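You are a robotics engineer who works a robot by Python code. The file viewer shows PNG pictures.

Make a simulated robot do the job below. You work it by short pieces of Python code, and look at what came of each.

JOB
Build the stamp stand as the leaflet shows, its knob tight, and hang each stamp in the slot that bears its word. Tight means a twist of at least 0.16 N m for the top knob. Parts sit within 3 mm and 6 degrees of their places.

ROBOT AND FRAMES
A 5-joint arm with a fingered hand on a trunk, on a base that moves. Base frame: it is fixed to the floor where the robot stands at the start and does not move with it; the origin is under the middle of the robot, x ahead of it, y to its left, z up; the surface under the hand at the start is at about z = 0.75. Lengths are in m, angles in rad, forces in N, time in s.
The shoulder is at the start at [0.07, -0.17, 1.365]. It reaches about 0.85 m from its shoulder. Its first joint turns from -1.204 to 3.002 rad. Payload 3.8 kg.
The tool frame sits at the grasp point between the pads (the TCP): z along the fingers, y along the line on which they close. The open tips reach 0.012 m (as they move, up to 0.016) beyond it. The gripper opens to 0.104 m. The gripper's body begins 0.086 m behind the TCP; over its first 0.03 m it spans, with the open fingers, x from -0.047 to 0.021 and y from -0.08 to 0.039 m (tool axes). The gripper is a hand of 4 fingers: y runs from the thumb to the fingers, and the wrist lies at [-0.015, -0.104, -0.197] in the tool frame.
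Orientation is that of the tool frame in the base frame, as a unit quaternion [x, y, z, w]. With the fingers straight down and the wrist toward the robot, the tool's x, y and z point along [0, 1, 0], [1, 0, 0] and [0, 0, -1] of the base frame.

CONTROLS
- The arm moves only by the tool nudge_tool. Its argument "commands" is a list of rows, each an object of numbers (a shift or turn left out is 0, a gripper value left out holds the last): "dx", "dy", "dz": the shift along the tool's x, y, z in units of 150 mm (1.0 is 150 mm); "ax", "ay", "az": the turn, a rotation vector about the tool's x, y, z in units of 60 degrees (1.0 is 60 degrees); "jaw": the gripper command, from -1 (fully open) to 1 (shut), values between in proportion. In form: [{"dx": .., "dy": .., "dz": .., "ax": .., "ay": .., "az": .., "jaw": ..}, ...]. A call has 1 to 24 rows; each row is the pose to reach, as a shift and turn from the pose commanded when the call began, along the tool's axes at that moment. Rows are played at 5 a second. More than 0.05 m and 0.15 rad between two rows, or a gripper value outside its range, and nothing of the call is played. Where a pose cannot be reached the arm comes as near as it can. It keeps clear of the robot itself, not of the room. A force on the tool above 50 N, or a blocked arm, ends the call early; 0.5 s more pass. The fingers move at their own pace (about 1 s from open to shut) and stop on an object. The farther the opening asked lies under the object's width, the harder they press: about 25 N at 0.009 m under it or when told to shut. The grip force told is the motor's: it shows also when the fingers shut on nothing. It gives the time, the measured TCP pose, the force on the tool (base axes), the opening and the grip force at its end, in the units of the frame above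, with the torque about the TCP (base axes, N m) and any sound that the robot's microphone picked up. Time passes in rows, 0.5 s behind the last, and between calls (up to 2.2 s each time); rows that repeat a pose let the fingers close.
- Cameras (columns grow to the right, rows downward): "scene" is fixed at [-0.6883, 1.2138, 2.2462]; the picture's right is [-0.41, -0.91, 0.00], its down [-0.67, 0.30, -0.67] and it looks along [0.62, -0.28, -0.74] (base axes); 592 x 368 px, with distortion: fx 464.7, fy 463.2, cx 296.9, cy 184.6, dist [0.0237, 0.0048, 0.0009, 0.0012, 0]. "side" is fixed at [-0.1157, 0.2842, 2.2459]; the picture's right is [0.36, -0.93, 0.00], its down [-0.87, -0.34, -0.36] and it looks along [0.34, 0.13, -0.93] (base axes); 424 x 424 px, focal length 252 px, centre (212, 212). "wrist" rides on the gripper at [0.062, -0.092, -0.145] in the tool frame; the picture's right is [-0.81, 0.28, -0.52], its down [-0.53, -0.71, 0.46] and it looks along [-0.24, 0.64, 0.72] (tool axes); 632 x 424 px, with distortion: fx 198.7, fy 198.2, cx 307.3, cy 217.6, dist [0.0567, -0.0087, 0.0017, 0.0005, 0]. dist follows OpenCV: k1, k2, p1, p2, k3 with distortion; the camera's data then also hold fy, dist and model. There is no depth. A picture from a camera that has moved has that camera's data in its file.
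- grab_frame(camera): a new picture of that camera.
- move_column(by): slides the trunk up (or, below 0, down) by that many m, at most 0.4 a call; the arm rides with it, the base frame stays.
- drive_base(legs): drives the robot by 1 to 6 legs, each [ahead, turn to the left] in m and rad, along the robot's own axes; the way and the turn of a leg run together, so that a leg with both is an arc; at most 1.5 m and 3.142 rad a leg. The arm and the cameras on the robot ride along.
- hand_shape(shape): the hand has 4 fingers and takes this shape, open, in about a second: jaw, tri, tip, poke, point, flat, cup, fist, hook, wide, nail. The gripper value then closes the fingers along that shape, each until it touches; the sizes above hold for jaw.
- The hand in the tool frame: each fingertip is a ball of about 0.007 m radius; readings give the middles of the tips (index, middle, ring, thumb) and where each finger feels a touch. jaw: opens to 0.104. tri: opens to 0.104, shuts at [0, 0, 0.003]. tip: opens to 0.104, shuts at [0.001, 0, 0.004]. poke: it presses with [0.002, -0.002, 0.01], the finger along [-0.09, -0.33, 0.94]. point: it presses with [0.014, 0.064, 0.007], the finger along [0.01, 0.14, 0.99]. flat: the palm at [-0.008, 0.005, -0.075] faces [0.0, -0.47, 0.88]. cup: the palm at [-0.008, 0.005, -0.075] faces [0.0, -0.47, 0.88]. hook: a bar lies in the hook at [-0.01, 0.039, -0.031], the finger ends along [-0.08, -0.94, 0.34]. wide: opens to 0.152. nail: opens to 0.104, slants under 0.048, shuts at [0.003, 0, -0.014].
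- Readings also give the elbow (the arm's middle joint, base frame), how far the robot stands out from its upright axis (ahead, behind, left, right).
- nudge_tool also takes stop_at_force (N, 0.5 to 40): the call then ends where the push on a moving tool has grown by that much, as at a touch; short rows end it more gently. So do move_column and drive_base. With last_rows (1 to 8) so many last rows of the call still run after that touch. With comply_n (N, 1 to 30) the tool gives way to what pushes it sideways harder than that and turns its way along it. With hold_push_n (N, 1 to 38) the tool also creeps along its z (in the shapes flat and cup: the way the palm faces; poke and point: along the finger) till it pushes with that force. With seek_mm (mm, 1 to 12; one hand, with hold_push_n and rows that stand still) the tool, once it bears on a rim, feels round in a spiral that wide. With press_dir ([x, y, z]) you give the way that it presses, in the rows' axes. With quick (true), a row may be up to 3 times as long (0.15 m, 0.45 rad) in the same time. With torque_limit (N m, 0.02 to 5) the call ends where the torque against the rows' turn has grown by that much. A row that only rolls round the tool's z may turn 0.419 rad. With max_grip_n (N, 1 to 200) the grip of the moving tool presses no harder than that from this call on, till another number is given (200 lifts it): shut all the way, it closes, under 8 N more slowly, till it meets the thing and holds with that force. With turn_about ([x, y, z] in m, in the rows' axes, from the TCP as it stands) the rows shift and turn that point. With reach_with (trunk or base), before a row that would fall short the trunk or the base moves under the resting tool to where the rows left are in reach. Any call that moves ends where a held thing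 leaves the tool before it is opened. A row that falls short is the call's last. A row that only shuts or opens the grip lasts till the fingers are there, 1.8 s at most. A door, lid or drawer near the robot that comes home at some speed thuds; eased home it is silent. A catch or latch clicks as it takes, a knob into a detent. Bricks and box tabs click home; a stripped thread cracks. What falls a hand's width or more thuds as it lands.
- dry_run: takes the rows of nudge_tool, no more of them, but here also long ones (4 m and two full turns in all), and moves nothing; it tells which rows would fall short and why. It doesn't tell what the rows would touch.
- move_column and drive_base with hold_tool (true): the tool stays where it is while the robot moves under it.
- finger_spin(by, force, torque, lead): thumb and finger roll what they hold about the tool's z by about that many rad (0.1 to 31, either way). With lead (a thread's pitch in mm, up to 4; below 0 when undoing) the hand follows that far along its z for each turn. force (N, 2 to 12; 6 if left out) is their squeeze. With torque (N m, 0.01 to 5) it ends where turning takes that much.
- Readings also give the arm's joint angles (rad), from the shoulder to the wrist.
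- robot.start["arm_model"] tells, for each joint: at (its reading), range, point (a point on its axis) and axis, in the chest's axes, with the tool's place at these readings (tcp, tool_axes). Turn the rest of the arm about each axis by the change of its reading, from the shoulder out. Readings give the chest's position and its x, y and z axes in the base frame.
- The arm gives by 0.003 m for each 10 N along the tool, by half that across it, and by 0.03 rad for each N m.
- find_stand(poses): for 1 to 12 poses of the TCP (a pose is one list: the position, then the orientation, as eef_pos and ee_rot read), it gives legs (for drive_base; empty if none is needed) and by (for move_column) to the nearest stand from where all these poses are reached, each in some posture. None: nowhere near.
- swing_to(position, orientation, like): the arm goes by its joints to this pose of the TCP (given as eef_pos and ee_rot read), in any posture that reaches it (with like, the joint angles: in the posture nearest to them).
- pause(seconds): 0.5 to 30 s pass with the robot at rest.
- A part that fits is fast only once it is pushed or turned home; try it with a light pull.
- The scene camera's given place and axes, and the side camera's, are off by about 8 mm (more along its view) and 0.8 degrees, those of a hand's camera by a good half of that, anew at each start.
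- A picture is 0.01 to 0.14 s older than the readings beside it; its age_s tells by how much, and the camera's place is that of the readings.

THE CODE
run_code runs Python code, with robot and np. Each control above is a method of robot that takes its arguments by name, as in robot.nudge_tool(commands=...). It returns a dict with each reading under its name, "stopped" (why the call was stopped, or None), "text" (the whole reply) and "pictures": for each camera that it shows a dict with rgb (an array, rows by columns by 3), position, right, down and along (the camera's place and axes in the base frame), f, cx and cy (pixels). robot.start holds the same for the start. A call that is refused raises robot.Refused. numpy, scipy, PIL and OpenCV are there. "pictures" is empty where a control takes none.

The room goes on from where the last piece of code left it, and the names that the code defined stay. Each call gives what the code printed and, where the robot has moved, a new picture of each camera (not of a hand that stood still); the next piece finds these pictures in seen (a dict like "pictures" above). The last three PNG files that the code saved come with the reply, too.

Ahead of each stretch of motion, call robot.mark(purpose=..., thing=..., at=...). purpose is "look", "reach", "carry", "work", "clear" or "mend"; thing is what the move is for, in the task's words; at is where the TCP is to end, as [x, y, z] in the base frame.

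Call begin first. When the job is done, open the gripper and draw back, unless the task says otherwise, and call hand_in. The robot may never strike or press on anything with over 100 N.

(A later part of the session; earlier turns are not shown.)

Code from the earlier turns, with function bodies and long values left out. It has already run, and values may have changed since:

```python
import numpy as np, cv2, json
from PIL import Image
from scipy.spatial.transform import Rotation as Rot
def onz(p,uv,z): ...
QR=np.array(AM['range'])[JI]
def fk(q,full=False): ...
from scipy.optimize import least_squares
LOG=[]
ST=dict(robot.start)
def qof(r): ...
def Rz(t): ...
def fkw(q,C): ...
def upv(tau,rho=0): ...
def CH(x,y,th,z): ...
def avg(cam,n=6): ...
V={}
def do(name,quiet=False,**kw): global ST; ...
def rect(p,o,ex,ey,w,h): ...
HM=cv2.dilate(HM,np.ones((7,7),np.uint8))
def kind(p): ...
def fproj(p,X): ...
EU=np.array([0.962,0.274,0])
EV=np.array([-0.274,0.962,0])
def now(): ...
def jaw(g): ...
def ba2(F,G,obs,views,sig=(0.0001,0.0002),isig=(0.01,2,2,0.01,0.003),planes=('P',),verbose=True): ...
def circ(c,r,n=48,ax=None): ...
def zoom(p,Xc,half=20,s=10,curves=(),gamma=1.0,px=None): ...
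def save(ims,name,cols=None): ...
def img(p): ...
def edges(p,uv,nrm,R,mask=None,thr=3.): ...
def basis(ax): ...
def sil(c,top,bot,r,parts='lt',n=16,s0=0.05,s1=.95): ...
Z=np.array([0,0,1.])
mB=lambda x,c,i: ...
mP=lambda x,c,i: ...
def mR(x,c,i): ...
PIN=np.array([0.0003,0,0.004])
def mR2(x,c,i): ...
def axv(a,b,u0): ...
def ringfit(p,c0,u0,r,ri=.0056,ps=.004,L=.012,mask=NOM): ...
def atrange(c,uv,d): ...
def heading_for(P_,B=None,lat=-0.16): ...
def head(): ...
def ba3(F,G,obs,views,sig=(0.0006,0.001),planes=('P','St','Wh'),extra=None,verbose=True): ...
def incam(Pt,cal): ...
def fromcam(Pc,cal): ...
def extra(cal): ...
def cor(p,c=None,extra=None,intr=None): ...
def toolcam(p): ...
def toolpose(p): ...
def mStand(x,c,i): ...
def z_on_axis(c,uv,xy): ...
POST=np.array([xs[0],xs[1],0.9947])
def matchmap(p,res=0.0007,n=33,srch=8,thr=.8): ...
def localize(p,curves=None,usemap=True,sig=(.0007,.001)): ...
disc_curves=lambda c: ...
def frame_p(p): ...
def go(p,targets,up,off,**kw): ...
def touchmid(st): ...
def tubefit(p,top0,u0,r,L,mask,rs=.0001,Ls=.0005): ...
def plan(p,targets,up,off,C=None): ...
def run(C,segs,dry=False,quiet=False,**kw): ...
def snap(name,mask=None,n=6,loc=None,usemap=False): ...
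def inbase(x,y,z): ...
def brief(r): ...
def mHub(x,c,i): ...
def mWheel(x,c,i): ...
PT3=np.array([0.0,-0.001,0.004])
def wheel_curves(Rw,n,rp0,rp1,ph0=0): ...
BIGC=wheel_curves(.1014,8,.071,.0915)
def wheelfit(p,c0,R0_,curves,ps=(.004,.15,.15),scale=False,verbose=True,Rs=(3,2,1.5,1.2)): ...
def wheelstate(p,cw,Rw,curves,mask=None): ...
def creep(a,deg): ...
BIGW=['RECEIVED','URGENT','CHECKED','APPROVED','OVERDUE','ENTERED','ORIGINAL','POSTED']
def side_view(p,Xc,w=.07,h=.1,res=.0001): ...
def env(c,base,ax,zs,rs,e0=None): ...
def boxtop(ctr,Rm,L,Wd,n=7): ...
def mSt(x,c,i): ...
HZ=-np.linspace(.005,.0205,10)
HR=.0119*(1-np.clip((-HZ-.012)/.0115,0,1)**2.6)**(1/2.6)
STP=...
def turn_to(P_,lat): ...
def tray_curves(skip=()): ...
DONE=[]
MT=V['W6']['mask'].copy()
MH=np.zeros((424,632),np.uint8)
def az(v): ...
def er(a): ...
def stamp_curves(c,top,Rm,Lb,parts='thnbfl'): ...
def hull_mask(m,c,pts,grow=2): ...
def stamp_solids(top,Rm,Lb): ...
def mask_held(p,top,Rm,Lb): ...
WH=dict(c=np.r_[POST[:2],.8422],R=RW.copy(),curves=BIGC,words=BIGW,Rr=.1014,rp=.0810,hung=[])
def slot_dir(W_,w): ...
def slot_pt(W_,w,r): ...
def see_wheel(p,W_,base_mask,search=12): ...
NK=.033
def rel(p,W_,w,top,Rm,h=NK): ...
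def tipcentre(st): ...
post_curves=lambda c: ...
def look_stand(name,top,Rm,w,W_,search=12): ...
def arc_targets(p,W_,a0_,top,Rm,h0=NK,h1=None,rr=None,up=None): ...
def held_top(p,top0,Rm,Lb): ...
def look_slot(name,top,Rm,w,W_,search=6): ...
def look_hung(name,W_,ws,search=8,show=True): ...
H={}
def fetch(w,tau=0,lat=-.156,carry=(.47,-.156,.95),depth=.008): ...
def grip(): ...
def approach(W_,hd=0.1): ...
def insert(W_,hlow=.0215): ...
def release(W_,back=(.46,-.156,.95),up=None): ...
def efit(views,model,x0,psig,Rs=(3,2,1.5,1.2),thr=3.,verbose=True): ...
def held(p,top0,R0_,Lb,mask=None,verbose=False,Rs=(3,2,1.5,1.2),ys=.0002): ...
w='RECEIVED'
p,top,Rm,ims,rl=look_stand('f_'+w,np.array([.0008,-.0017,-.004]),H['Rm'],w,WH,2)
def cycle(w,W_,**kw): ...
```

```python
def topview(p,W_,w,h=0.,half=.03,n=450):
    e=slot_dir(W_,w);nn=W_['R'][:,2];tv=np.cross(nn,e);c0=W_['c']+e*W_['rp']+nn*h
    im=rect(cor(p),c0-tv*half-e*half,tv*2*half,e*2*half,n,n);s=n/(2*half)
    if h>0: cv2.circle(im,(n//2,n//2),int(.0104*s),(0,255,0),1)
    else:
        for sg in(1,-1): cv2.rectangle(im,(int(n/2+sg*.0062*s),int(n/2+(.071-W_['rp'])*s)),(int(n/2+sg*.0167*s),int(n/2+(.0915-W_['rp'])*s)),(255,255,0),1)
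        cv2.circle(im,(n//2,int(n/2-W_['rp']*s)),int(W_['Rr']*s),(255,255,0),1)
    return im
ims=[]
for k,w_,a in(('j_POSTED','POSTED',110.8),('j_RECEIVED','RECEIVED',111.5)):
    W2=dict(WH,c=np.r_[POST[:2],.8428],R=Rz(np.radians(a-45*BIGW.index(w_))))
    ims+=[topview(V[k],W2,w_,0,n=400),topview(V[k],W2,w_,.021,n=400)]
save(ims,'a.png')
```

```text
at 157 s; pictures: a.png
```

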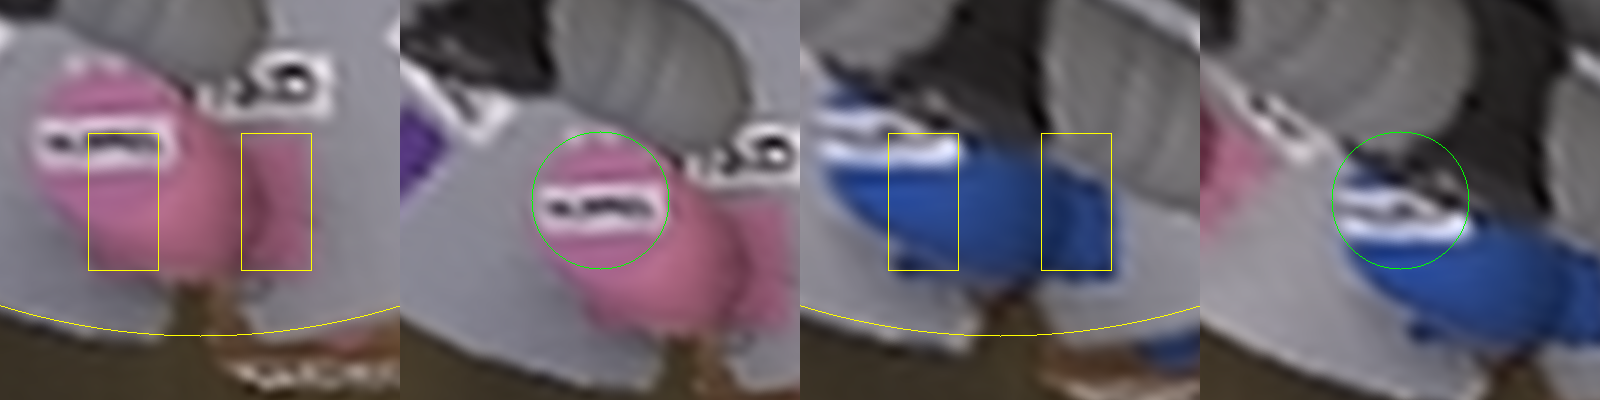

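```python
WH['rp']=.0806
release(WH,back=(.47,-.17,.95));cycle('CHECKED',WH)
```

```text
loc [ 0.001   0.0005  0.0003  0.0004 -0.0009 -0.0002] 58 0.03 0 
wheel [ -0.7891   0.7747 843.213 ] tilt [0.0172 0.0099] turned 0 9 {'RECEIVED': np.float64(66.6)}
  RECEIVED: r 81.6 side 0.8 hang 20.4 lean 1.4 1.3 yaw -0.6
  URGENT: r 80.9 side 0.5 hang 20.8 lean 1.4 -0.0 yaw -1.7
t=163.8 p=[0.4243, 0.4919, 0.9525] F=[0.5, -0.9, 0.4] T=[0.03, -0.01, -0.01] gap=0.0355 grip=0.1 xyh=[0.1942, 0.0483, 1.433] q [ 0.003  0.04   2.04  -1.398  0.063] cz 1.3869  
loc [ 0.0009  0.0011 -0.0008  0.0005  0.0004  0.0011] 0  495 0.23
loc [ 0.0009  0.0017 -0.0003  0.002   0.0015  0.0019] 0  469 0.18
stamp off its grid place [0.1955 0.2951] yaw -1.2
pinch-head [-0.8872  0.8391 -0.5427] F [-0.3, -1.3, 0.5]
touch [[0.0055, 0.0092, 0.0042], [-0.007, 0.0092, 0.0046], None, [0.001, -0.0121, 0.0029]] gap 0.0178
held [ 0.0006 -0.0012 -0.0043] axis [-0.0086  0.0081] long [0.3549 0.9349] tips [ 0.0005 -0.0012  0.0035]
held [ 0.0009 -0.0014 -0.0043] axis [ 0.0118 -0.0043] long [0.3544 0.9351] tips [ 0.001  -0.0013  0.0037]
loc [ 0.0012  0.0008 -0.0006 -0.0004 -0.0006  0.0009] 59 0.04 0 
wheel [ -0.8531   0.6268 843.1576] tilt [0.0237 0.0155] turned 0 0 {'RECEIVED': np.float64(66.2)}
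  slot az 156.2 neck r 167.2 side -3.3 top over disc 113.0 front az 117.0 lean 1.5
held [ 0.0011 -0.0006 -0.0029] axis [ 0.0241 -0.0007] long [0.3325 0.9431] tips [ 0.0006 -0.0004  0.0033]
loc [ 0.0004  0.0018 -0.0003 -0.0003 -0.0001  0.0005] 31 0.03 15 0.16
wheel [ -0.814    0.6689 843.1568] tilt [0.0309 0.0149] turned 0 0 {'RECEIVED': np.float64(66.5)}
  slot az 156.5 neck r 113.2 side -0.4 top over disc 30.1 front az 109.4 lean 1.4
F [0.2, -0.1, -0.1] 
  top shift [-1.1953 -0.0245 -0.5548] yaw -2.2 tips [ 0.0002 -0.0004  0.0034]
loc [ 0.0009  0.0004 -0.0006 -0.0007 -0.0007  0.0007] 22 0.04 0 
wheel [ -0.9682   0.5735 843.1518] tilt [0.0397 0.0087] turned 0 39 {'RECEIVED': np.float64(21.4)}
  slot az 111.4 neck r 80.4 side 0.1 top over disc 21.9 front az 111.8 lean 2.4
at 180 s; pictures: scene, wrist, side, e.png
```

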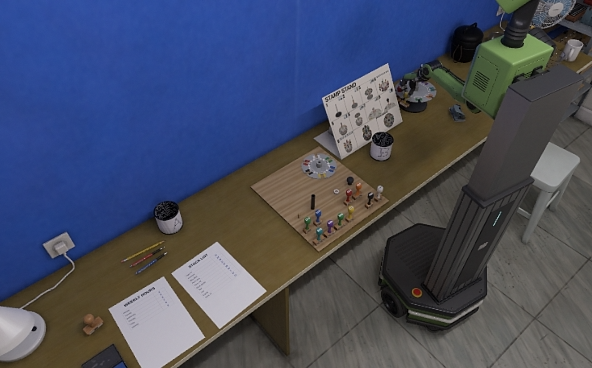

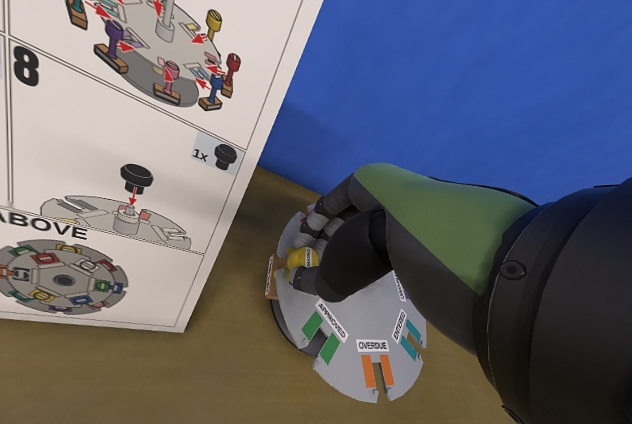

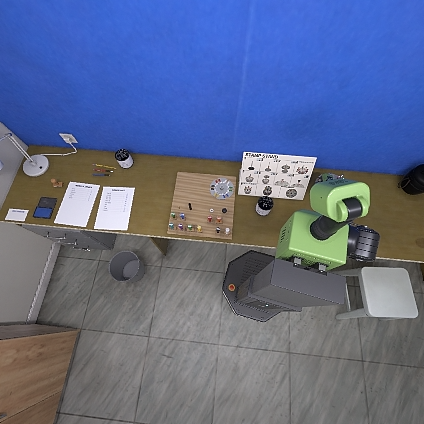

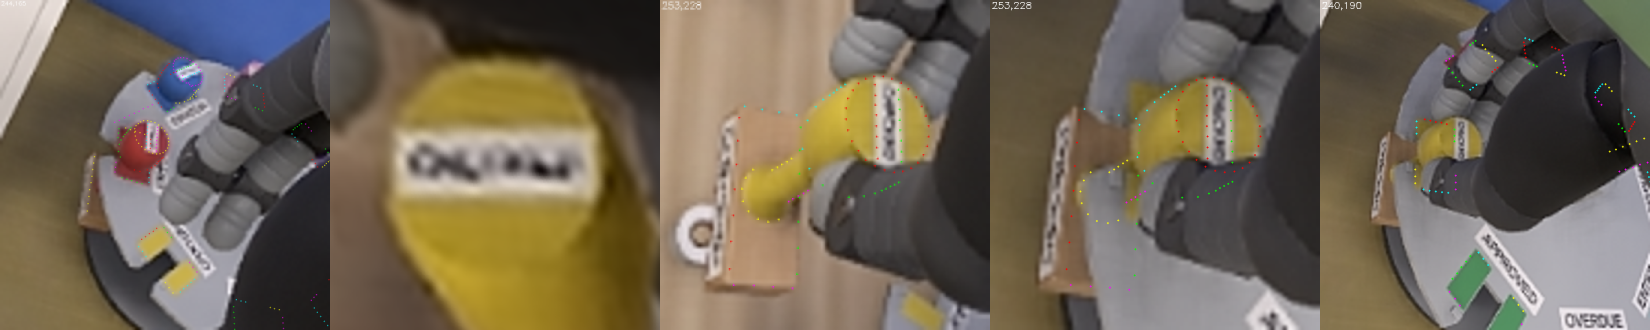

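```python
release(WH,back=(.47,-.17,.95));cycle('APPROVED',WH)
```

```text
loc [-0.0002  0.001  -0.0003  0.0008 -0.0002 -0.0001] 56 0.03 0 
wheel [ -0.3947   0.1122 843.1912] tilt [0.0298 0.0181] turned 0 9 {'RECEIVED': np.float64(21.5)}
  URGENT: r 79.6 side 0.6 hang 20.5 lean -0.2 3.3 yaw -0.0
  CHECKED: r 82.0 side 1.0 hang 20.6 lean 0.3 -1.1 yaw -1.3
t=187.5 p=[0.2902, 0.5396, 0.9542] F=[0.6, -0.3, 0.2] T=[-0.01, -0.02, 0.0] gap=0.0349 grip=0.0 xyh=[0.193, 0.0506, 1.715] q [ 0.005  0.04   2.042 -1.401  0.061] cz 1.3869  
loc [0.0016 0.001  0.0008 0.0018 0.0018 0.0014] 0  299 0.22
loc [0.0002 0.001  0.001  0.0007 0.002  0.0018] 0  124 0.17
stamp off its grid place [-0.0246  0.0272] yaw 0.5
pinch-head [ 0.1305 -0.9868 -0.5843] F [0.5, 0.6, -0.5]
touch [[0.0053, 0.0092, 0.0039], [-0.0069, 0.0123, 0.0044], None, [-0.0006, -0.0111, 0.0027]] gap 0.0173
held [ 0.001  -0.     -0.0026] axis [-0.0023  0.0399] long [0.219 0.975] tips [ 0.0006 -0.0002  0.0037]
held [ 0.0009 -0.0008 -0.003 ] axis [-0.0081 -0.0008] long [0.2569 0.9664] tips [ 0.0003 -0.0007  0.0041]
loc [ 0.0002  0.0008 -0.0006  0.     -0.0009 -0.0011] 58 0.04 0 
wheel [ -0.4941   0.1328 843.1474] tilt [0.029  0.0215] turned 0 0 {'RECEIVED': np.float64(21.6)}
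  slot az 156.5 neck r 171.5 side -8.8 top over disc 111.0 front az 111.5 lean 2.3
held [ 0.0009 -0.0007 -0.0029] axis [-0.0084  0.0178] long [0.2577 0.9661] tips [ 0.0001 -0.0006  0.0032]
loc [ 0.0007  0.0011 -0.0001  0.0002 -0.0008  0.0009] 31 0.04 13 0.1
wheel [ -0.1122   0.4931 843.2092] tilt [0.0398 0.0302] turned 0 0 {'RECEIVED': np.float64(21.1)}
  slot az 156.1 neck r 115.3 side 0.7 top over disc 31.7 front az 106.2 lean 2.0
F [-1.0, 1.7, 0.2] 
  top shift [-0.0648  0.0577 -0.6025] yaw 0.1 tips [-0.0005 -0.0003  0.0033]
loc [ 0.0001  0.0003 -0.0009 -0.0002 -0.0007  0.0002] 18 0.04 2 0.03
wheel [ -1.2068   0.886  843.0994] tilt [0.0329 0.0103] turned -1 43 {'RECEIVED': np.float64(334.9)}
  slot az 109.9 neck r 79.3 side -1.2 top over disc 21.5 front az 110.0 lean 2.2
at 203 s; pictures: scene, wrist, side, e.png
```

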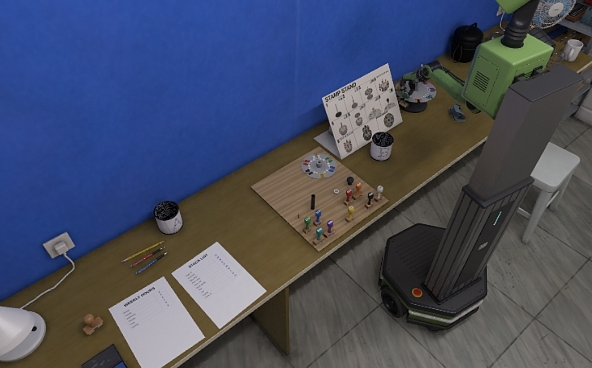

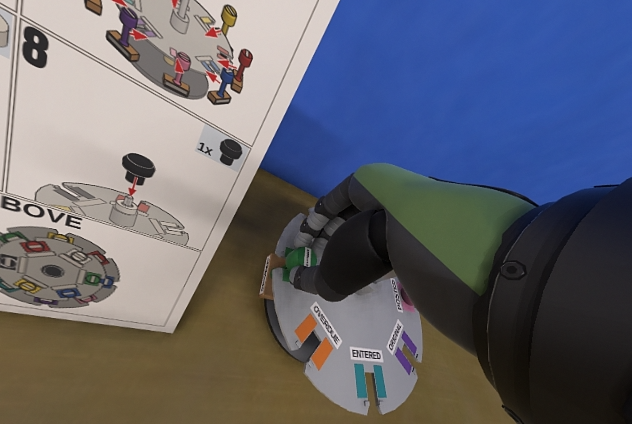

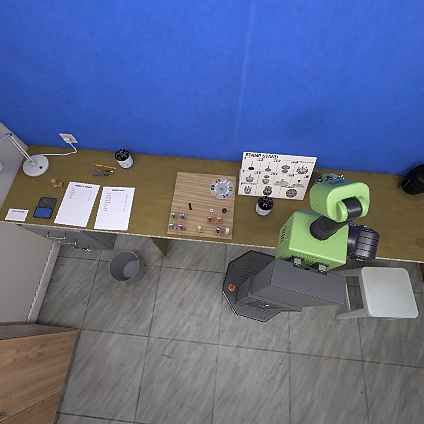

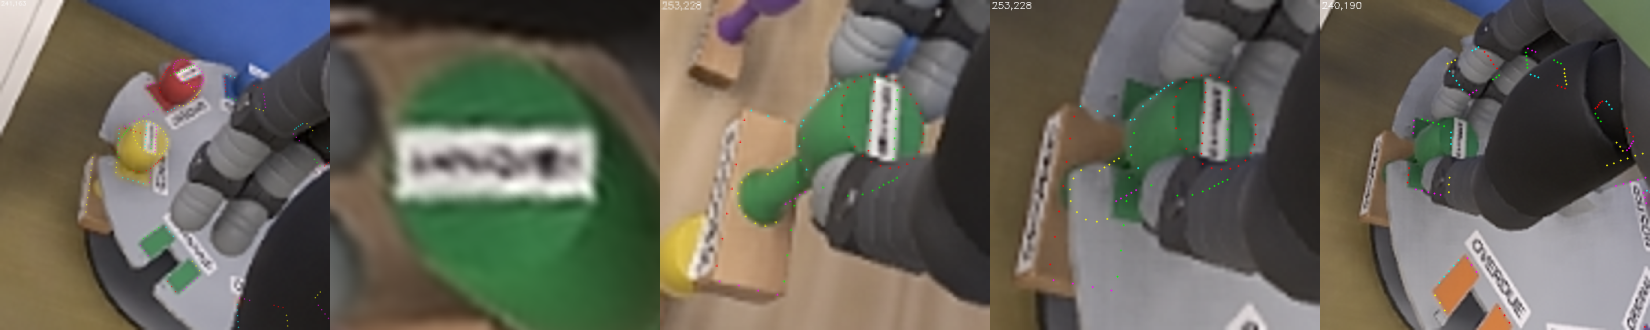

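```python
WH['rp']=.0809
release(WH,back=(.47,-.17,.95));cycle('OVERDUE',WH)
```

```text
loc [ 0.0004  0.0015 -0.0001  0.0002 -0.0008  0.0001] 59 0.04 0 
wheel [ -0.5329   1.2325 843.2253] tilt [0.0305 0.0005] turned 0 10 {'RECEIVED': np.float64(335.6)}
  CHECKED: r 80.1 side 0.7 hang 20.6 lean 0.0 2.7 yaw 1.9
  APPROVED: r 81.1 side 0.3 hang 21.1 lean 2.0 -1.9 yaw 3.3
t=210.1 p=[0.3963, 0.504, 0.9526] F=[0.3, 0.1, -0.6] T=[0.02, 0.03, 0.02] gap=0.0348 grip=0.1 xyh=[0.1931, 0.0466, 1.495] q [-0.002  0.04   2.046 -1.396  0.065] cz 1.3869  
loc [ 0.0015  0.0013 -0.0005  0.0012  0.0012  0.0006] 0  389 0.26
loc [ 0.0019  0.0016 -0.0006  0.0024  0.0019  0.0017] 0  358 0.2
stamp off its grid place [0.0599 0.2224] yaw 0.1
pinch-head [-0.3752  0.1245 -0.4848] F [0.0, -0.5, 0.7]
touch [[0.005, 0.0104, 0.0046], [-0.007, 0.0122, 0.0041], None, [0.0005, -0.0109, 0.0035]] gap 0.0164
held [-0.0015  0.0002 -0.0034] axis [-0.0568 -0.0004] long [0.3387 0.9407] tips [0.     0.0003 0.0036]
held [-0.0015  0.0002 -0.0037] axis [-0.0592  0.0044] long [0.3284 0.9444] tips [0.     0.0003 0.0032]
loc [ 0.0011  0.0014  0.0002 -0.0002 -0.001  -0.0004] 60 0.04 0 
wheel [ -0.3899   1.4519 843.2827] tilt [ 0.0294 -0.0042] turned 0 0 {'RECEIVED': np.float64(335.7)}
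  slot az 155.7 neck r 170.1 side -6.2 top over disc 110.1 front az 115.2 lean 3.3
held [-0.0011 -0.0008 -0.0046] axis [-0.0575 -0.0194] long [0.3314 0.9427] tips [-0.0001 -0.0006  0.0036]
loc [-0.0005  0.0005  0.0008  0.0003 -0.0004 -0.0005] 34 0.03 6 0.19
wheel [ -1.2061   1.1368 843.4184] tilt [0.0327 0.0003] turned 0 3 {'RECEIVED': np.float64(335.3)}
  slot az 155.3 neck r 113.7 side -0.6 top over disc 33.0 front az 116.0 lean 3.0
F [-0.2, -0.9, -0.6] 
  top shift [ 0.3272 -0.0276 -0.0839] yaw -0.3 tips [ 0.0008 -0.0005  0.0042]
loc [ 0.0004  0.0001  0.0001  0.0001 -0.0003  0.0009] 22 0.04 0 
wheel [ -0.6697   1.6768 843.086 ] tilt [ 0.0223 -0.019 ] turned 0 31 {'RECEIVED': np.float64(299.9)}
  slot az 119.9 neck r 80.9 side -1.1 top over disc 21.0 front az 118.9 lean 1.8
at 224 s; pictures: scene, wrist, side, e.png
```

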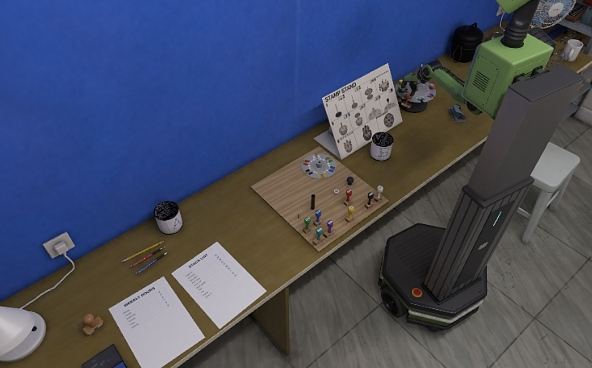

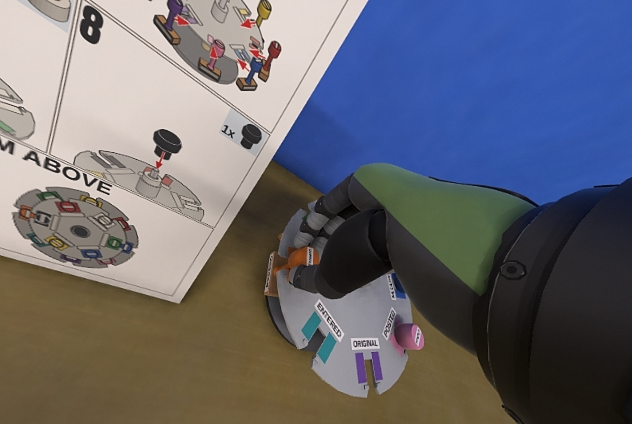

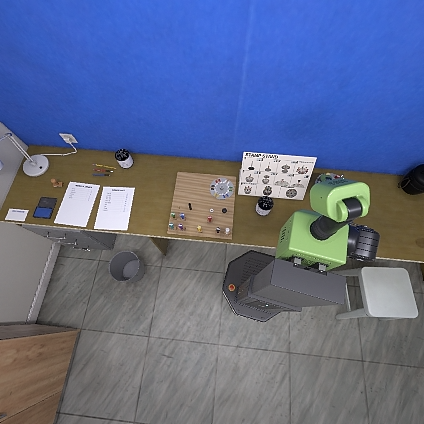

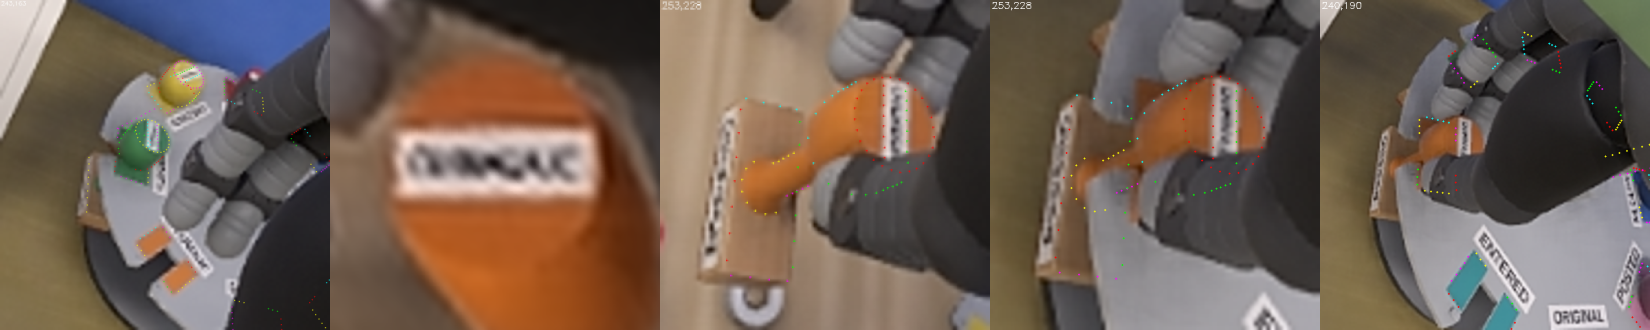

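```python
release(WH,back=(.47,-.17,.95));cycle('ENTERED',WH)
```

```text
loc [ 0.0007  0.0012 -0.     -0.0001  0.     -0.0009] 57 0.03 0 
wheel [ -0.2124   1.0637 843.2241] tilt [-0.0025 -0.0047] turned 1 14 {'RECEIVED': np.float64(300.4)}
  APPROVED: r 80.1 side 0.4 hang 20.9 lean 0.7 0.3 yaw -0.1
  OVERDUE: r 82.7 side -0.0 hang 21.2 lean 2.0 -0.4 yaw -3.2
t=231.8 p=[0.2841, 0.542, 0.9528] F=[0.1, 0.0, -0.2] T=[0.02, -0.02, -0.01] gap=0.0363 grip=0.1 xyh=[0.1877, 0.0484, 1.729] q [ 0.005  0.038  2.039 -1.398  0.056] cz 1.3869  
loc [0.0008 0.0001 0.0006 0.0005 0.0023 0.0024] 0  214 0.25
loc [ 0.0018  0.0009  0.0006 -0.0003  0.0002  0.0014] 0  129 0.25
stamp off its grid place [-0.1244 -0.1376] yaw -0.3
pinch-head [-0.1944  0.1147  0.3617] F [0.4, 0.0, -0.1]
touch [[0.0056, 0.0074, 0.0038], [-0.0055, 0.0094, 0.0034], None, [-0.0001, -0.0131, 0.0029]] gap 0.0174
held [-0.0004 -0.0025 -0.0042] axis [-0.0791 -0.0042] long [0.1468 0.989 ] tips [-0.0001 -0.0025  0.0036]
held [ 0.0008 -0.0027 -0.0054] axis [-0.0356  0.0111] long [0.2066 0.9784] tips [ 0.0011 -0.0027  0.0033]
loc [ 0.0011  0.0006  0.0002 -0.0002 -0.0011  0.0007] 60 0.02 0 
wheel [ -0.4887   0.6477 843.0893] tilt [0.005  0.0052] turned 0 0 {'RECEIVED': np.float64(299.9)}
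  slot az 164.9 neck r 171.7 side -24.4 top over disc 115.5 front az 107.0 lean 2.4
held [ 0.0001 -0.0024 -0.0049] axis [-0.0424  0.0174] long [0.2392 0.9709] tips [ 0.0003 -0.0024  0.0036]
loc [ 0.0017  0.0011 -0.0008 -0.0007 -0.001  -0.0007] 27 0.04 16 0.07
wheel [ -1.0793   0.9691 843.178 ] tilt [ 0.01   -0.0013] turned 0 -1 {'RECEIVED': np.float64(300.2)}
  slot az 165.2 neck r 112.6 side -0.5 top over disc 31.2 front az 105.9 lean 0.2
F [0.2, 0.0, 0.1] 
  top shift [-0.1999 -0.0275 -0.3467] yaw -0.8 tips [-0.0008 -0.0019  0.003 ]
loc [ 0.0008  0.001  -0.0016 -0.0001  0.0007  0.0014] 21 0.06 4 0.13
wheel [ -0.2297   0.6101 842.4037] tilt [ 0.0097 -0.0028] turned 1 17 {'RECEIVED': np.float64(248.0)}
  slot az 113.0 neck r 81.5 side 0.5 top over disc 22.7 front az 112.4 lean 0.7
at 249 s; pictures: scene, wrist, side, e.png
```

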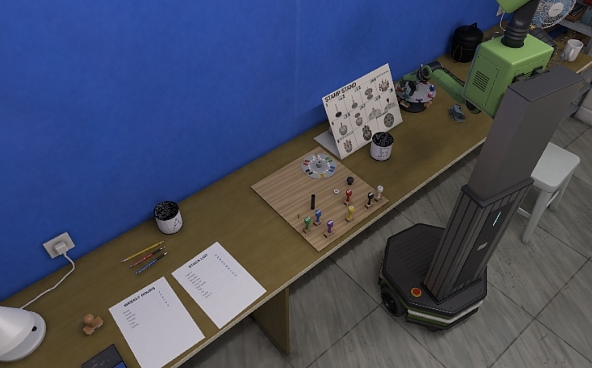

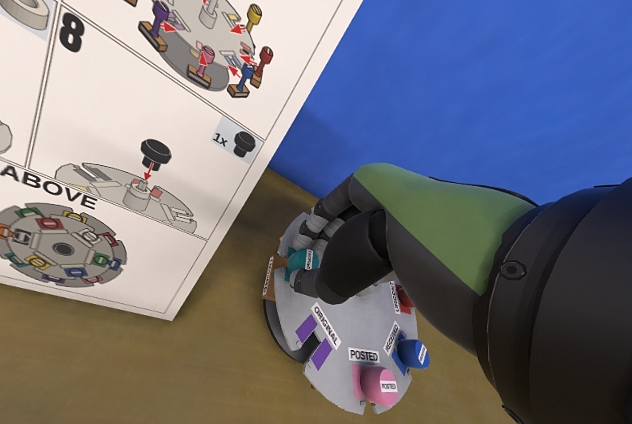

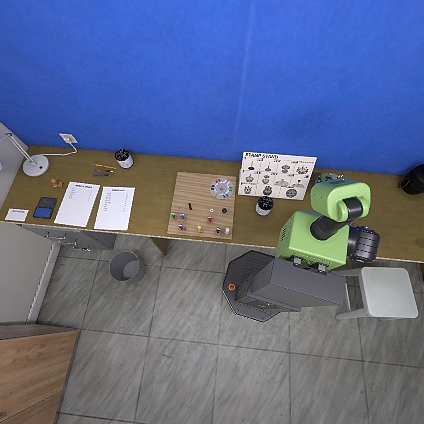

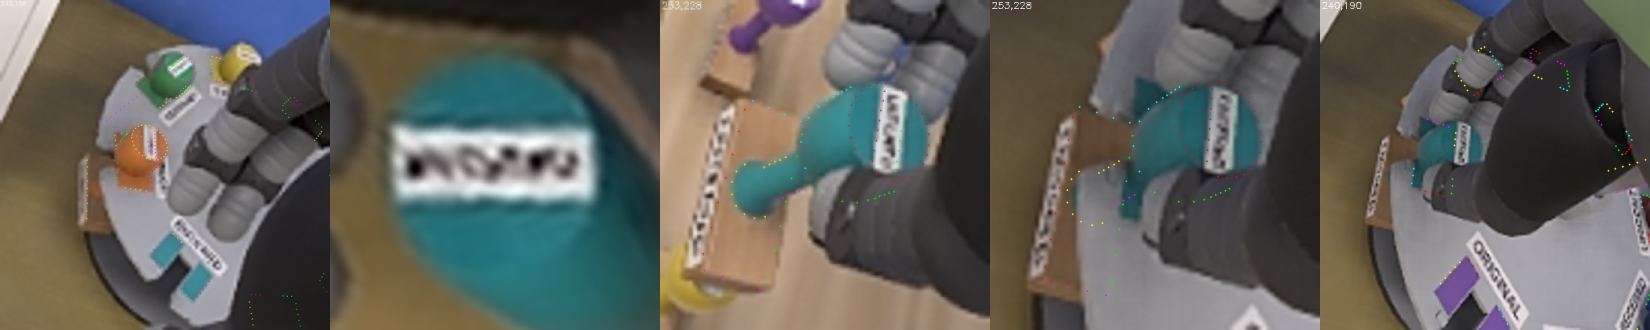

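```python
def wheel_extra(n,rl0,rl1,hw,Rr):
    out=[];s=np.linspace(-.85,.85,7)[:,None]
    for k in range(n):
        a=2*np.pi*k/n;e1=np.array([np.cos(a),np.sin(a),0]);e2=np.array([-np.sin(a),np.cos(a),0])
        out+=[e1*rl0+e2*hw*s]+[e1*(rl0+(rl1-rl0)*np.array([.25,.5,.75])[:,None])+e2*hw*sg for sg in(1,-1)]
        b=a+2*np.pi/n*np.linspace(.25,.75,6);out.append(Rr*np.c_[np.cos(b),np.sin(b),0*b])
    return out
c19,R19,_=wheelfit(dict(V['W19'],mask=MT),[0.540,0.7053,.7666],Rz(np.arctan2(-EV[1],-EV[0])),BIGC,verbose=False)
xe=efit([dict(V['W19'],mask=MT)],lambda x,c,i:[c19+cu@R19.T for cu in wheel_extra(8,x[0],.0685,x[1],x[2])],[.0592,.020,.1014],[.001]*3,Rs=(1.5,1.2))
WH['curves']=BIGC+wheel_extra(8,xe[0],.0685,xe[1],xe[2])
release(WH,back=(.47,-.17,.95));cycle('ORIGINAL',WH)
```

```text
fit [0.0593 0.02   0.1013] sd [0.0001 0.0001 0.0001] [(109, 0.08)]
loc [-0.0003  0.     -0.0002  0.0007 -0.0004  0.0003] 55 0.03 0 
wheel [ -0.0361   0.8898 842.8651] tilt [-0.0026 -0.0028] turned 0 16 {'RECEIVED': np.float64(248.3)}
  OVERDUE: r 80.9 side 0.0 hang 21.3 lean 1.0 1.7 yaw 0.9
  ENTERED: r 82.0 side 1.1 hang 20.6 lean 1.6 -0.2 yaw 0.5
t=257.1 p=[0.2801, 0.5404, 0.954] F=[0.4, 0.7, 0.2] T=[0.0, 0.01, -0.01] gap=0.035 grip=0.0 xyh=[0.1925, 0.045, 1.736] q [ 0.007  0.038  2.039 -1.401  0.061] cz 1.3869  
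loc [ 0.0007  0.0013  0.0002 -0.0005  0.0016  0.001 ] 0  158 0.21
loc [ 0.0013  0.0007  0.0002 -0.0004  0.0011  0.0006] 0  36 0.26
stamp off its grid place [0.0444 0.1353] yaw 0.0
pinch-head [-1.0053  0.2119 -0.2413] F [0.0, -1.3, 0.0]
touch [[0.0074, 0.0093, 0.0038], [-0.0061, 0.0124, 0.003], None, [-0.0002, -0.0112, 0.0029]] gap 0.0185
held [ 0.0002  0.0008 -0.0032] axis [-0.0007  0.0257] long [0.1853 0.9824] tips [0.0002 0.0009 0.0037]
held [ 0.0014  0.0019 -0.0045] axis [0.0663 0.0987] long [0.1751 0.9785] tips [-0.0001  0.0012  0.0027]
loc [-0.0001  0.0012  0.0006 -0.0003  0.0001  0.0015] 46 0.04 0 
wheel [ -0.0361   0.8898 842.8651] tilt [-0.0026 -0.0028] turned 0 0 {'RECEIVED': np.float64(248.3)}
  slot az 158.3 neck r 344.6 side -305.8 top over disc 115.4 front az 148.6 lean 6.8
held [-0.0009  0.0012 -0.005 ] axis [0.0704 0.0025] long [0.1425 0.9897] tips [0.0001 0.0011 0.0035]
loc [ 0.0015 -0.0002  0.0008  0.0007  0.0017 -0.0019] 1 0.12 50 0.1
wheel [  0.2484   0.4368 843.2757] tilt [ 0.0012 -0.0006] turned 0 11 {'RECEIVED': np.float64(248.1)}
  slot az 158.1 neck r 116.4 side 7.3 top over disc 33.9 front az 27.5 lean 5.7
not lined up
Traceback (most recent call last):
  File "code72", line 12, in <module>
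    release(WH,back=(.47,-.17,.95));cycle('ORIGINAL',WH)
                                    ~~~~~^^^^^^^^^^^^^^^
  File "code66", line 7, in cycle
    a=[np.array(Image.open(n)) for n in('d.png','a.png','c.png')]
                ~~~~~~~~~~^^^
FileNotFoundError: [Errno 2] No such file or directory: 'c.png'
at 274 s; pictures: scene, wrist, side, d.png, a.png, b.png
```

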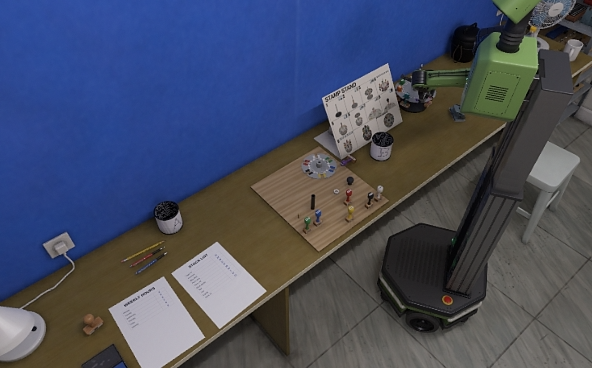

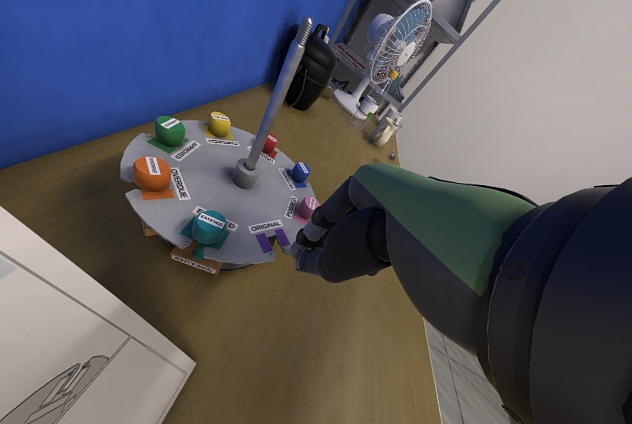

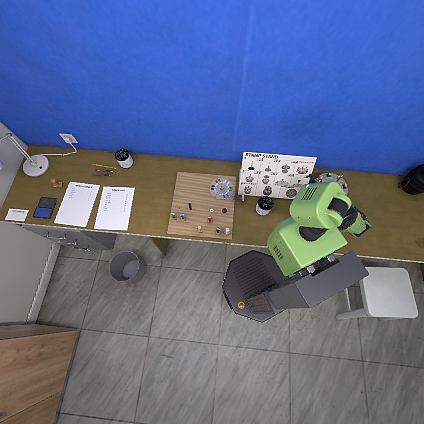

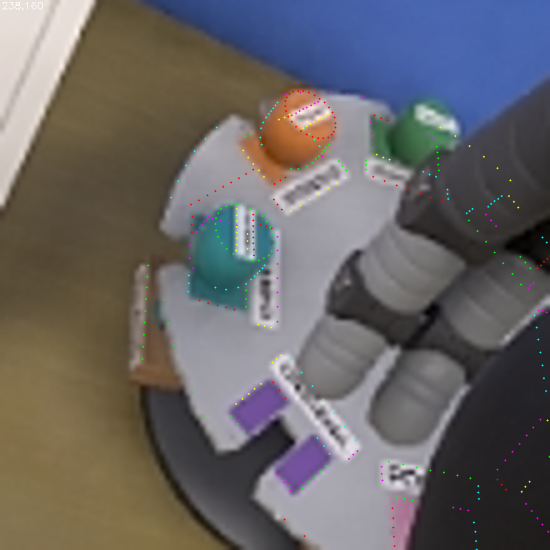

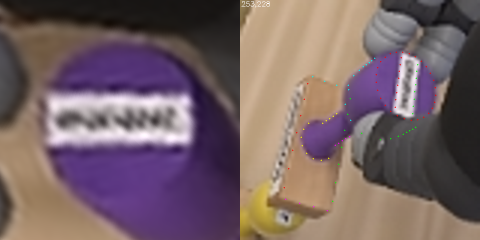

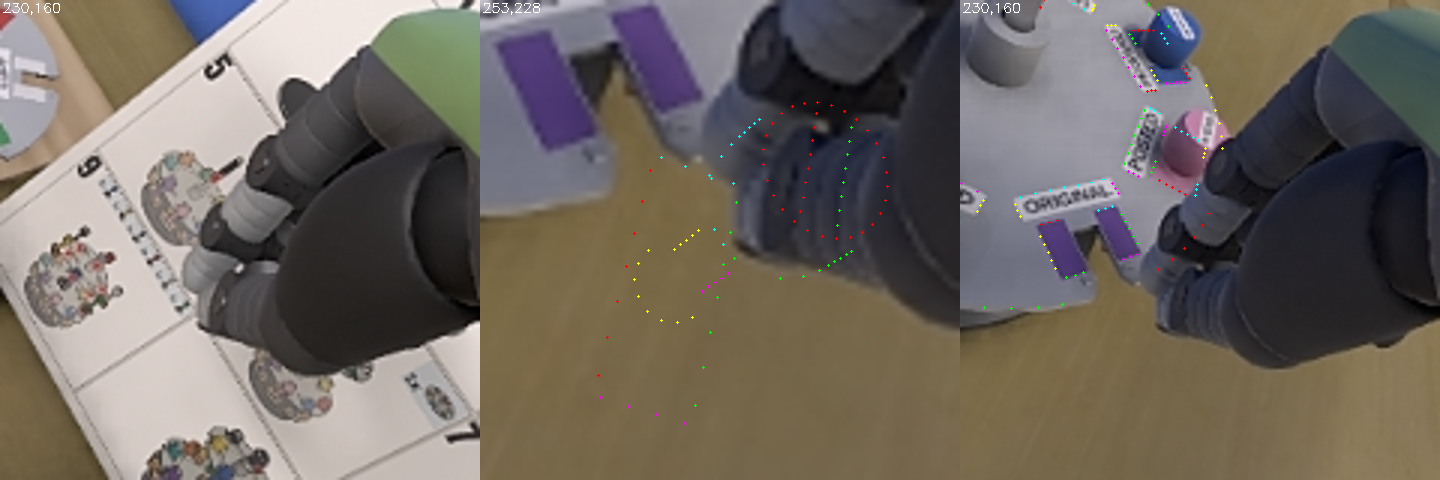

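```python
for n,kw,r in LOG[-5:]:
    print(n,{k:v for k,v in kw.items() if k!='commands'});brief(r);print('   tips',r['fingertips'])
V['S30']=avg('scene',8);V['D30']=avg('side',8)
a=[zoom(V[k],None,70,4,[],.8,px=(365,130)) for k in('S0','S30')]+[zoom(V['D30'],None,35,8,[],.8,px=(240,195))]
save(a,'a.png')
Image.fromarray(cv2.resize(V['e_ORIGINAL']['rgb'],None,fx=2,fy=2,interpolation=cv2.INTER_CUBIC)).save('b.png')
```

```text
nudge_tool {}
t=259.2 p=[0.25, 0.6438, 0.8332] F=[0.0, -1.3, 0.0] T=[0.02, 0.03, 0.0] gap=0.035 grip=0.1 xyh=[0.1925, 0.045, 1.736] q [ 0.279  0.003  1.26  -0.901  0.01 ] cz 1.3869  
   tips [[0.0084, 0.0251, 0.004], [-0.0094, 0.0236, 0.0042], [-0.0244, -0.0068, -0.0559], [0.0009, -0.0265, 0.0031]]
nudge_tool {'max_grip_n': 8}
t=260.8 p=[0.2534, 0.6432, 0.8325] F=[0.8, -1.5, -0.4] Fm=[-0.2, -0.13, 0.21] T=[0.0, 0.01, 0.02] gap=0.0185 grip=8.0 xyh=[0.1925, 0.045, 1.736] touch=[[0.0074, 0.0093, 0.0038], [-0.0061, 0.0124, 0.003], None, [-0.0002, -0.0112, 0.0029]] q [ 0.272  0.007  1.269 -0.894  0.009] cz 1.3869  
   tips [[0.0097, 0.0153, 0.0043], [-0.0084, 0.0164, 0.0031], [-0.0245, -0.0071, -0.06], [0.0001, -0.0158, 0.0022]]
nudge_tool {}
t=262.7 p=[0.2662, 0.5368, 0.954] F=[1.3, -0.1, -0.5] T=[0.05, 0.02, 0.0] gap=0.0179 grip=7.3 xyh=[0.1925, 0.045, 1.736] touch=[[0.0073, 0.01, 0.0046], [-0.0059, 0.011, 0.0033], None, [-0.0004, -0.0113, 0.003]] q [-0.003  0.     2.047 -1.393  0.   ] cz 1.3869  
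   tips [[0.0097, 0.0153, 0.0043], [-0.0084, 0.0164, 0.0031], [-0.0253, -0.0048, -0.0647], [-0.0002, -0.0163, 0.0037]]
drive_base {'legs': [[0.0, -1.6370629283496623]]}
t=266.5 p=[0.6213, 0.294, 0.9533] F=[0.0, 0.1, 0.3] T=[0.02, 0.0, 0.04] gap=0.0002 grip=8.0 xyh=[0.1926, 0.0458, 0.843] q [-0.002  0.003  2.049 -1.396  0.002] cz 1.3868 STOP: stopped in leg 1: the held thing left the tool; the commanded pose is now the measured one {'heard': 'thud', 'stopped in leg 1': 'the held thing left the tool; the commanded pose is now the measured one'}
   tips [[0.0085, 0.0045, 0.0039], [-0.0087, 0.0042, 0.0038], [-0.0246, -0.0078, -0.0605], [-0.0002, -0.0042, 0.0016]]
nudge_tool {}
t=271.2 p=[0.7199, -0.0858, 0.8698] F=[0.3, 0.0, 0.0] T=[-0.03, 0.0, -0.06] gap=0.0002 grip=8.2 xyh=[0.1926, 0.0458, 0.843] q [-0.328  0.667  1.778 -1.81   2.197] cz 1.3872  
   tips [[0.0086, 0.0028, 0.004], [-0.0087, 0.0042, 0.0038], [-0.025, -0.0042, -0.0643], [0.0002, -0.0034, 0.0031]]
at 283 s; pictures: a.png, b.png
```

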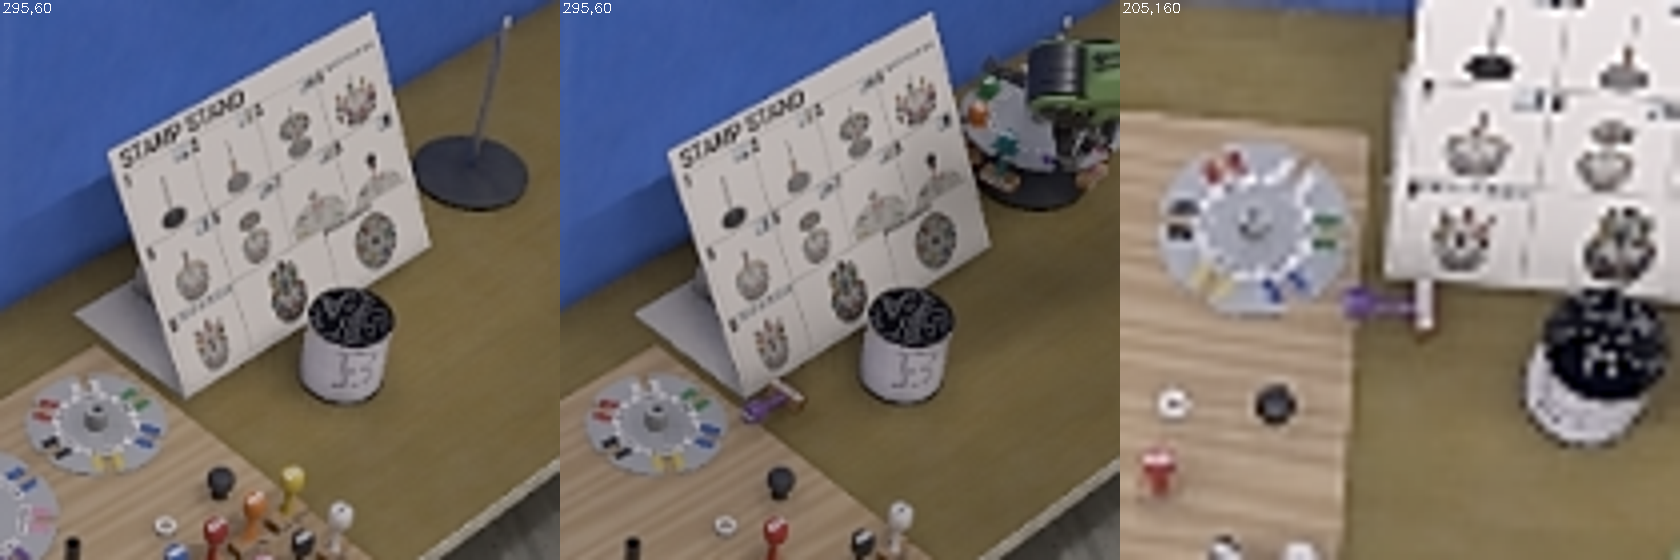

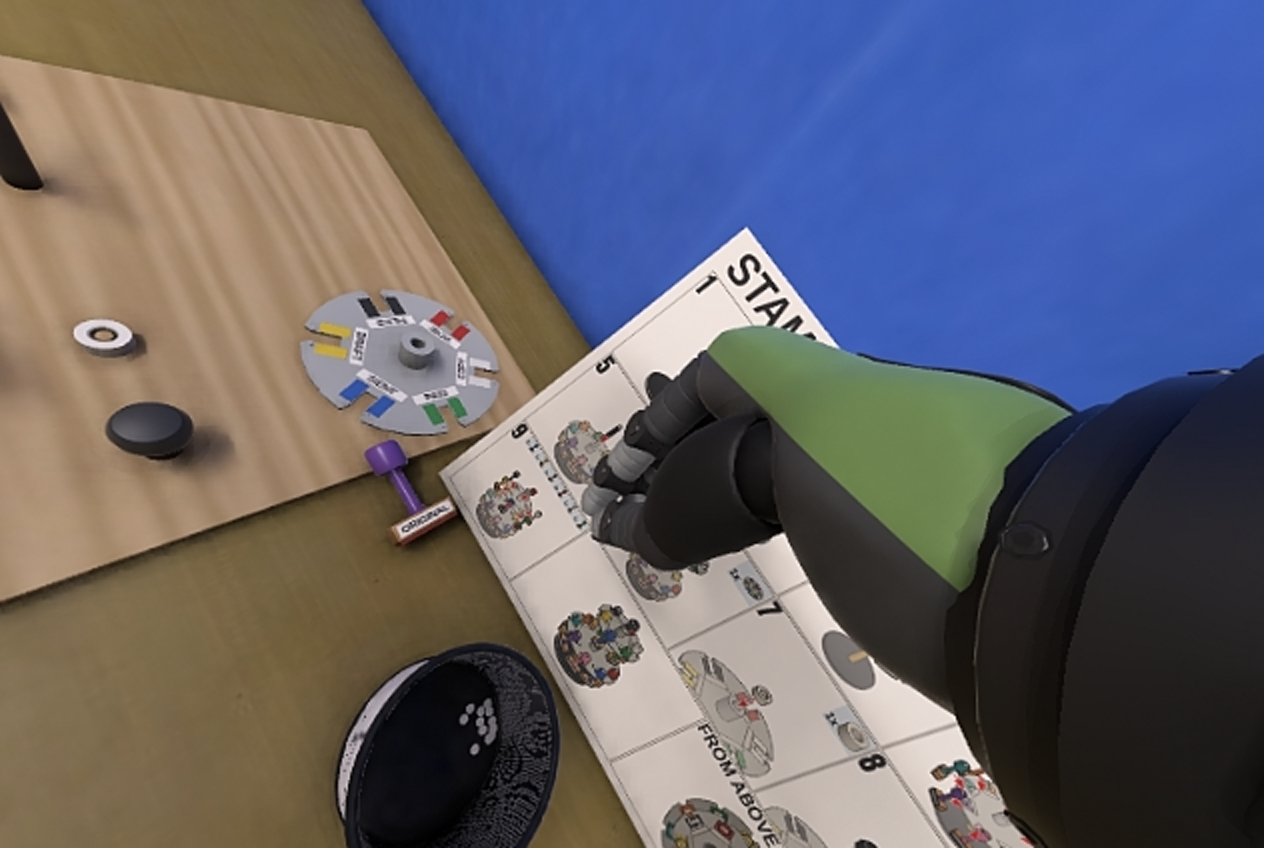

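```python
pe=V['e_ORIGINAL'];ce=cor(pe)
hc=onz(ce,(192.7,229.2),.776);bc=onz(ce,(211.5,261.5),.766);print(hc,bc,np.linalg.norm(hc-bc),hc@EU,hc@EV)
ax0=(hc-bc)/np.linalg.norm(hc-bc)
def lying(x):
    ax=np.array([np.cos(x[3])*np.cos(x[4]),np.sin(x[3])*np.cos(x[4]),np.sin(x[4])]);l=np.cross(Z,ax);l/=np.linalg.norm(l);f=np.cross(ax,l)
    return x[:3]+ax*.011,np.c_[l,f,ax]
def mLy(x,c,i):
    top,Rm=lying(x);s=np.linspace(-.8,.8,7)[:,None]
    out=env(c,top,Rm[:,2],HZ,HR)+sil(c,top-Rm[:,2]*.028,top-Rm[:,2]*.052,.0044,'l',n=8)+sil(c,top,top-Rm[:,2]*.01,.0104,'t',n=8)
    return out+[top-Rm[:,2]*.0594+Rm[:,1]*.0092+Rm[:,0]*.0227*s]
xl=efit([pe],mLy,[*hc,np.arctan2(ax0[1],ax0[0]),.18],[.003,.003,.001,.1,.05],Rs=(2.5,2,1.5))
top_l,Rm_l=lying(xl);print('axis az',az(Rm_l[:,2]),'EV az',az(EV),xl[:3]@EU,xl[:3]@EV)
save([zoom(pe,xl[:3]-Rm_l[:,2]*.025,36,14,mLy(xl,ce,0),.8)],'a.png')
def ik6(p_,R_,B,x0,off=np.zeros(3)):
    def f(x):
        pp,RR=fkw(x[:5],CH(B[0],B[1],x[5],x[6]));return np.r_[pp+RR@off-p_,.3*Rot.from_matrix(RR@R_.T).as_rotvec(),1e-5*(x-x0)]
    s=least_squares(f,x0,bounds=(np.r_[QR[:,0]+.05,-1,1.05],np.r_[QR[:,1]-.05,2.6,1.487]));return s.x,np.linalg.norm(s.fun[:6])
B=np.array(ST['chest position'][:2])
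for beta in(0,15,30):
  for dy in(0,15):
    yt=er(az(Rm_l[:,2])-90+dy);xt=np.cross(yt,-Z);Rt=np.c_[xt,yt,-Z]@Rot.from_rotvec([0,-np.radians(beta),0]).as_matrix()
    for cz in(1.25,1.35,1.45):
        s,e=ik6(xl[:3],Rt,B,np.r_[qof(ST),1.7,cz],PIN)
        print(beta,dy,s,round(e,5),'z_t',Rt[:,2]@EV, 'elbow z',round(fk(s[:5],True)[2][2][2]+s[6],3))
```

```text
[0.5693 0.411  0.776 ] [0.5882 0.3577 0.766 ] 0.05739198801259247 0.6603132827330989 0.2394126915308259
fit [0.5697 0.4116 0.7765 1.9357 0.2614] sd [0.0002 0.0004 0.0009 0.0094 0.0256] [(49, 0.21)]
axis az 110.90805809165099 EV az 105.89818708476203 0.6607935953744885 0.23983710658169033
0 0 [-0.5295  0.7402  1.9117 -1.4297  1.8265  1.8198  1.3062] 0.0 z_t 0.0 elbow z 1.075
0 0 [-0.5367  0.7414  1.9039 -1.4209  1.8373  1.8272  1.3088] 0.0 z_t 0.0 elbow z 1.079
0 0 [-0.5822  0.7477  1.8525 -1.3646  1.9072  1.877   1.3252] 0.0 z_t 0.0 elbow z 1.101
0 15 [-0.5969  0.8097  1.9649 -1.2588  1.6667  1.7843  1.2948] 0.0 z_t 0.0 elbow z 1.085
0 15 [-0.6198  0.8225  1.9572 -1.2459  1.7016  1.8017  1.2978] 0.0 z_t 0.0 elbow z 1.093
0 15 [-0.7471  0.8909  1.9253 -1.1856  1.8939  1.8955  1.3093] 0.0 z_t 0.0 elbow z 1.133
15 0 [-0.3576  0.6765  1.8542 -1.7168  1.55    1.8302  1.294 ] 0.0 z_t -0.2578972975749279 elbow z 1.036
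15 0 [-0.3719  0.6734  1.8237 -1.685   1.5713  1.8469  1.3043] 0.0 z_t -0.2578972975749279 elbow z 1.046
15 0 [-0.4153  0.6588  1.7056 -1.5697  1.6459  1.9116  1.3408] 0.0 z_t -0.2578972975749279 elbow z 1.083
15 15 [-0.5198  0.7582  1.9077 -1.5183  1.5055  1.8733  1.2996] 0.0 z_t -0.24325831510539278 elbow z 1.071
15 15 [-0.5275  0.7584  1.8977 -1.5077  1.5168  1.8815  1.3029] 0.0 z_t -0.24325831510539278 elbow z 1.075
15 15 [-0.571   0.7573  1.8375 -1.4454  1.5829  1.9319  1.322 ] 0.0 z_t -0.24325831510539278 elbow z 1.099
30 0 [-0.27    0.6762  1.7576 -1.9379  1.3883  1.9     1.2794] 0.0 z_t -0.4982193205155599 elbow z 1.016
30 0 [-0.2938  0.6583  1.6696 -1.8528  1.4312  1.9363  1.3075] 0.0 z_t -0.4982193205155599 elbow z 1.042
30 0 [-0.312   0.6357  1.5555 -1.7508  1.4782  1.9825  1.3401] 0.0 z_t -0.4982193205155599 elbow z 1.071
30 15 [-0.4316  0.7598  1.9134 -1.8282  1.3291  1.9283  1.2657] 0.0 z_t -0.4699389780397261 elbow z 1.03
30 15 [-0.4455  0.755   1.8876 -1.8017  1.3486  1.9435  1.2746] 0.0 z_t -0.4699389780397261 elbow z 1.039
30 15 [-0.4935  0.7316  1.7751 -1.6935  1.4246  2.0092  1.3104] 0.0 z_t -0.4699389780397261 elbow z 1.074
at 283 s; pictures: a.png
```

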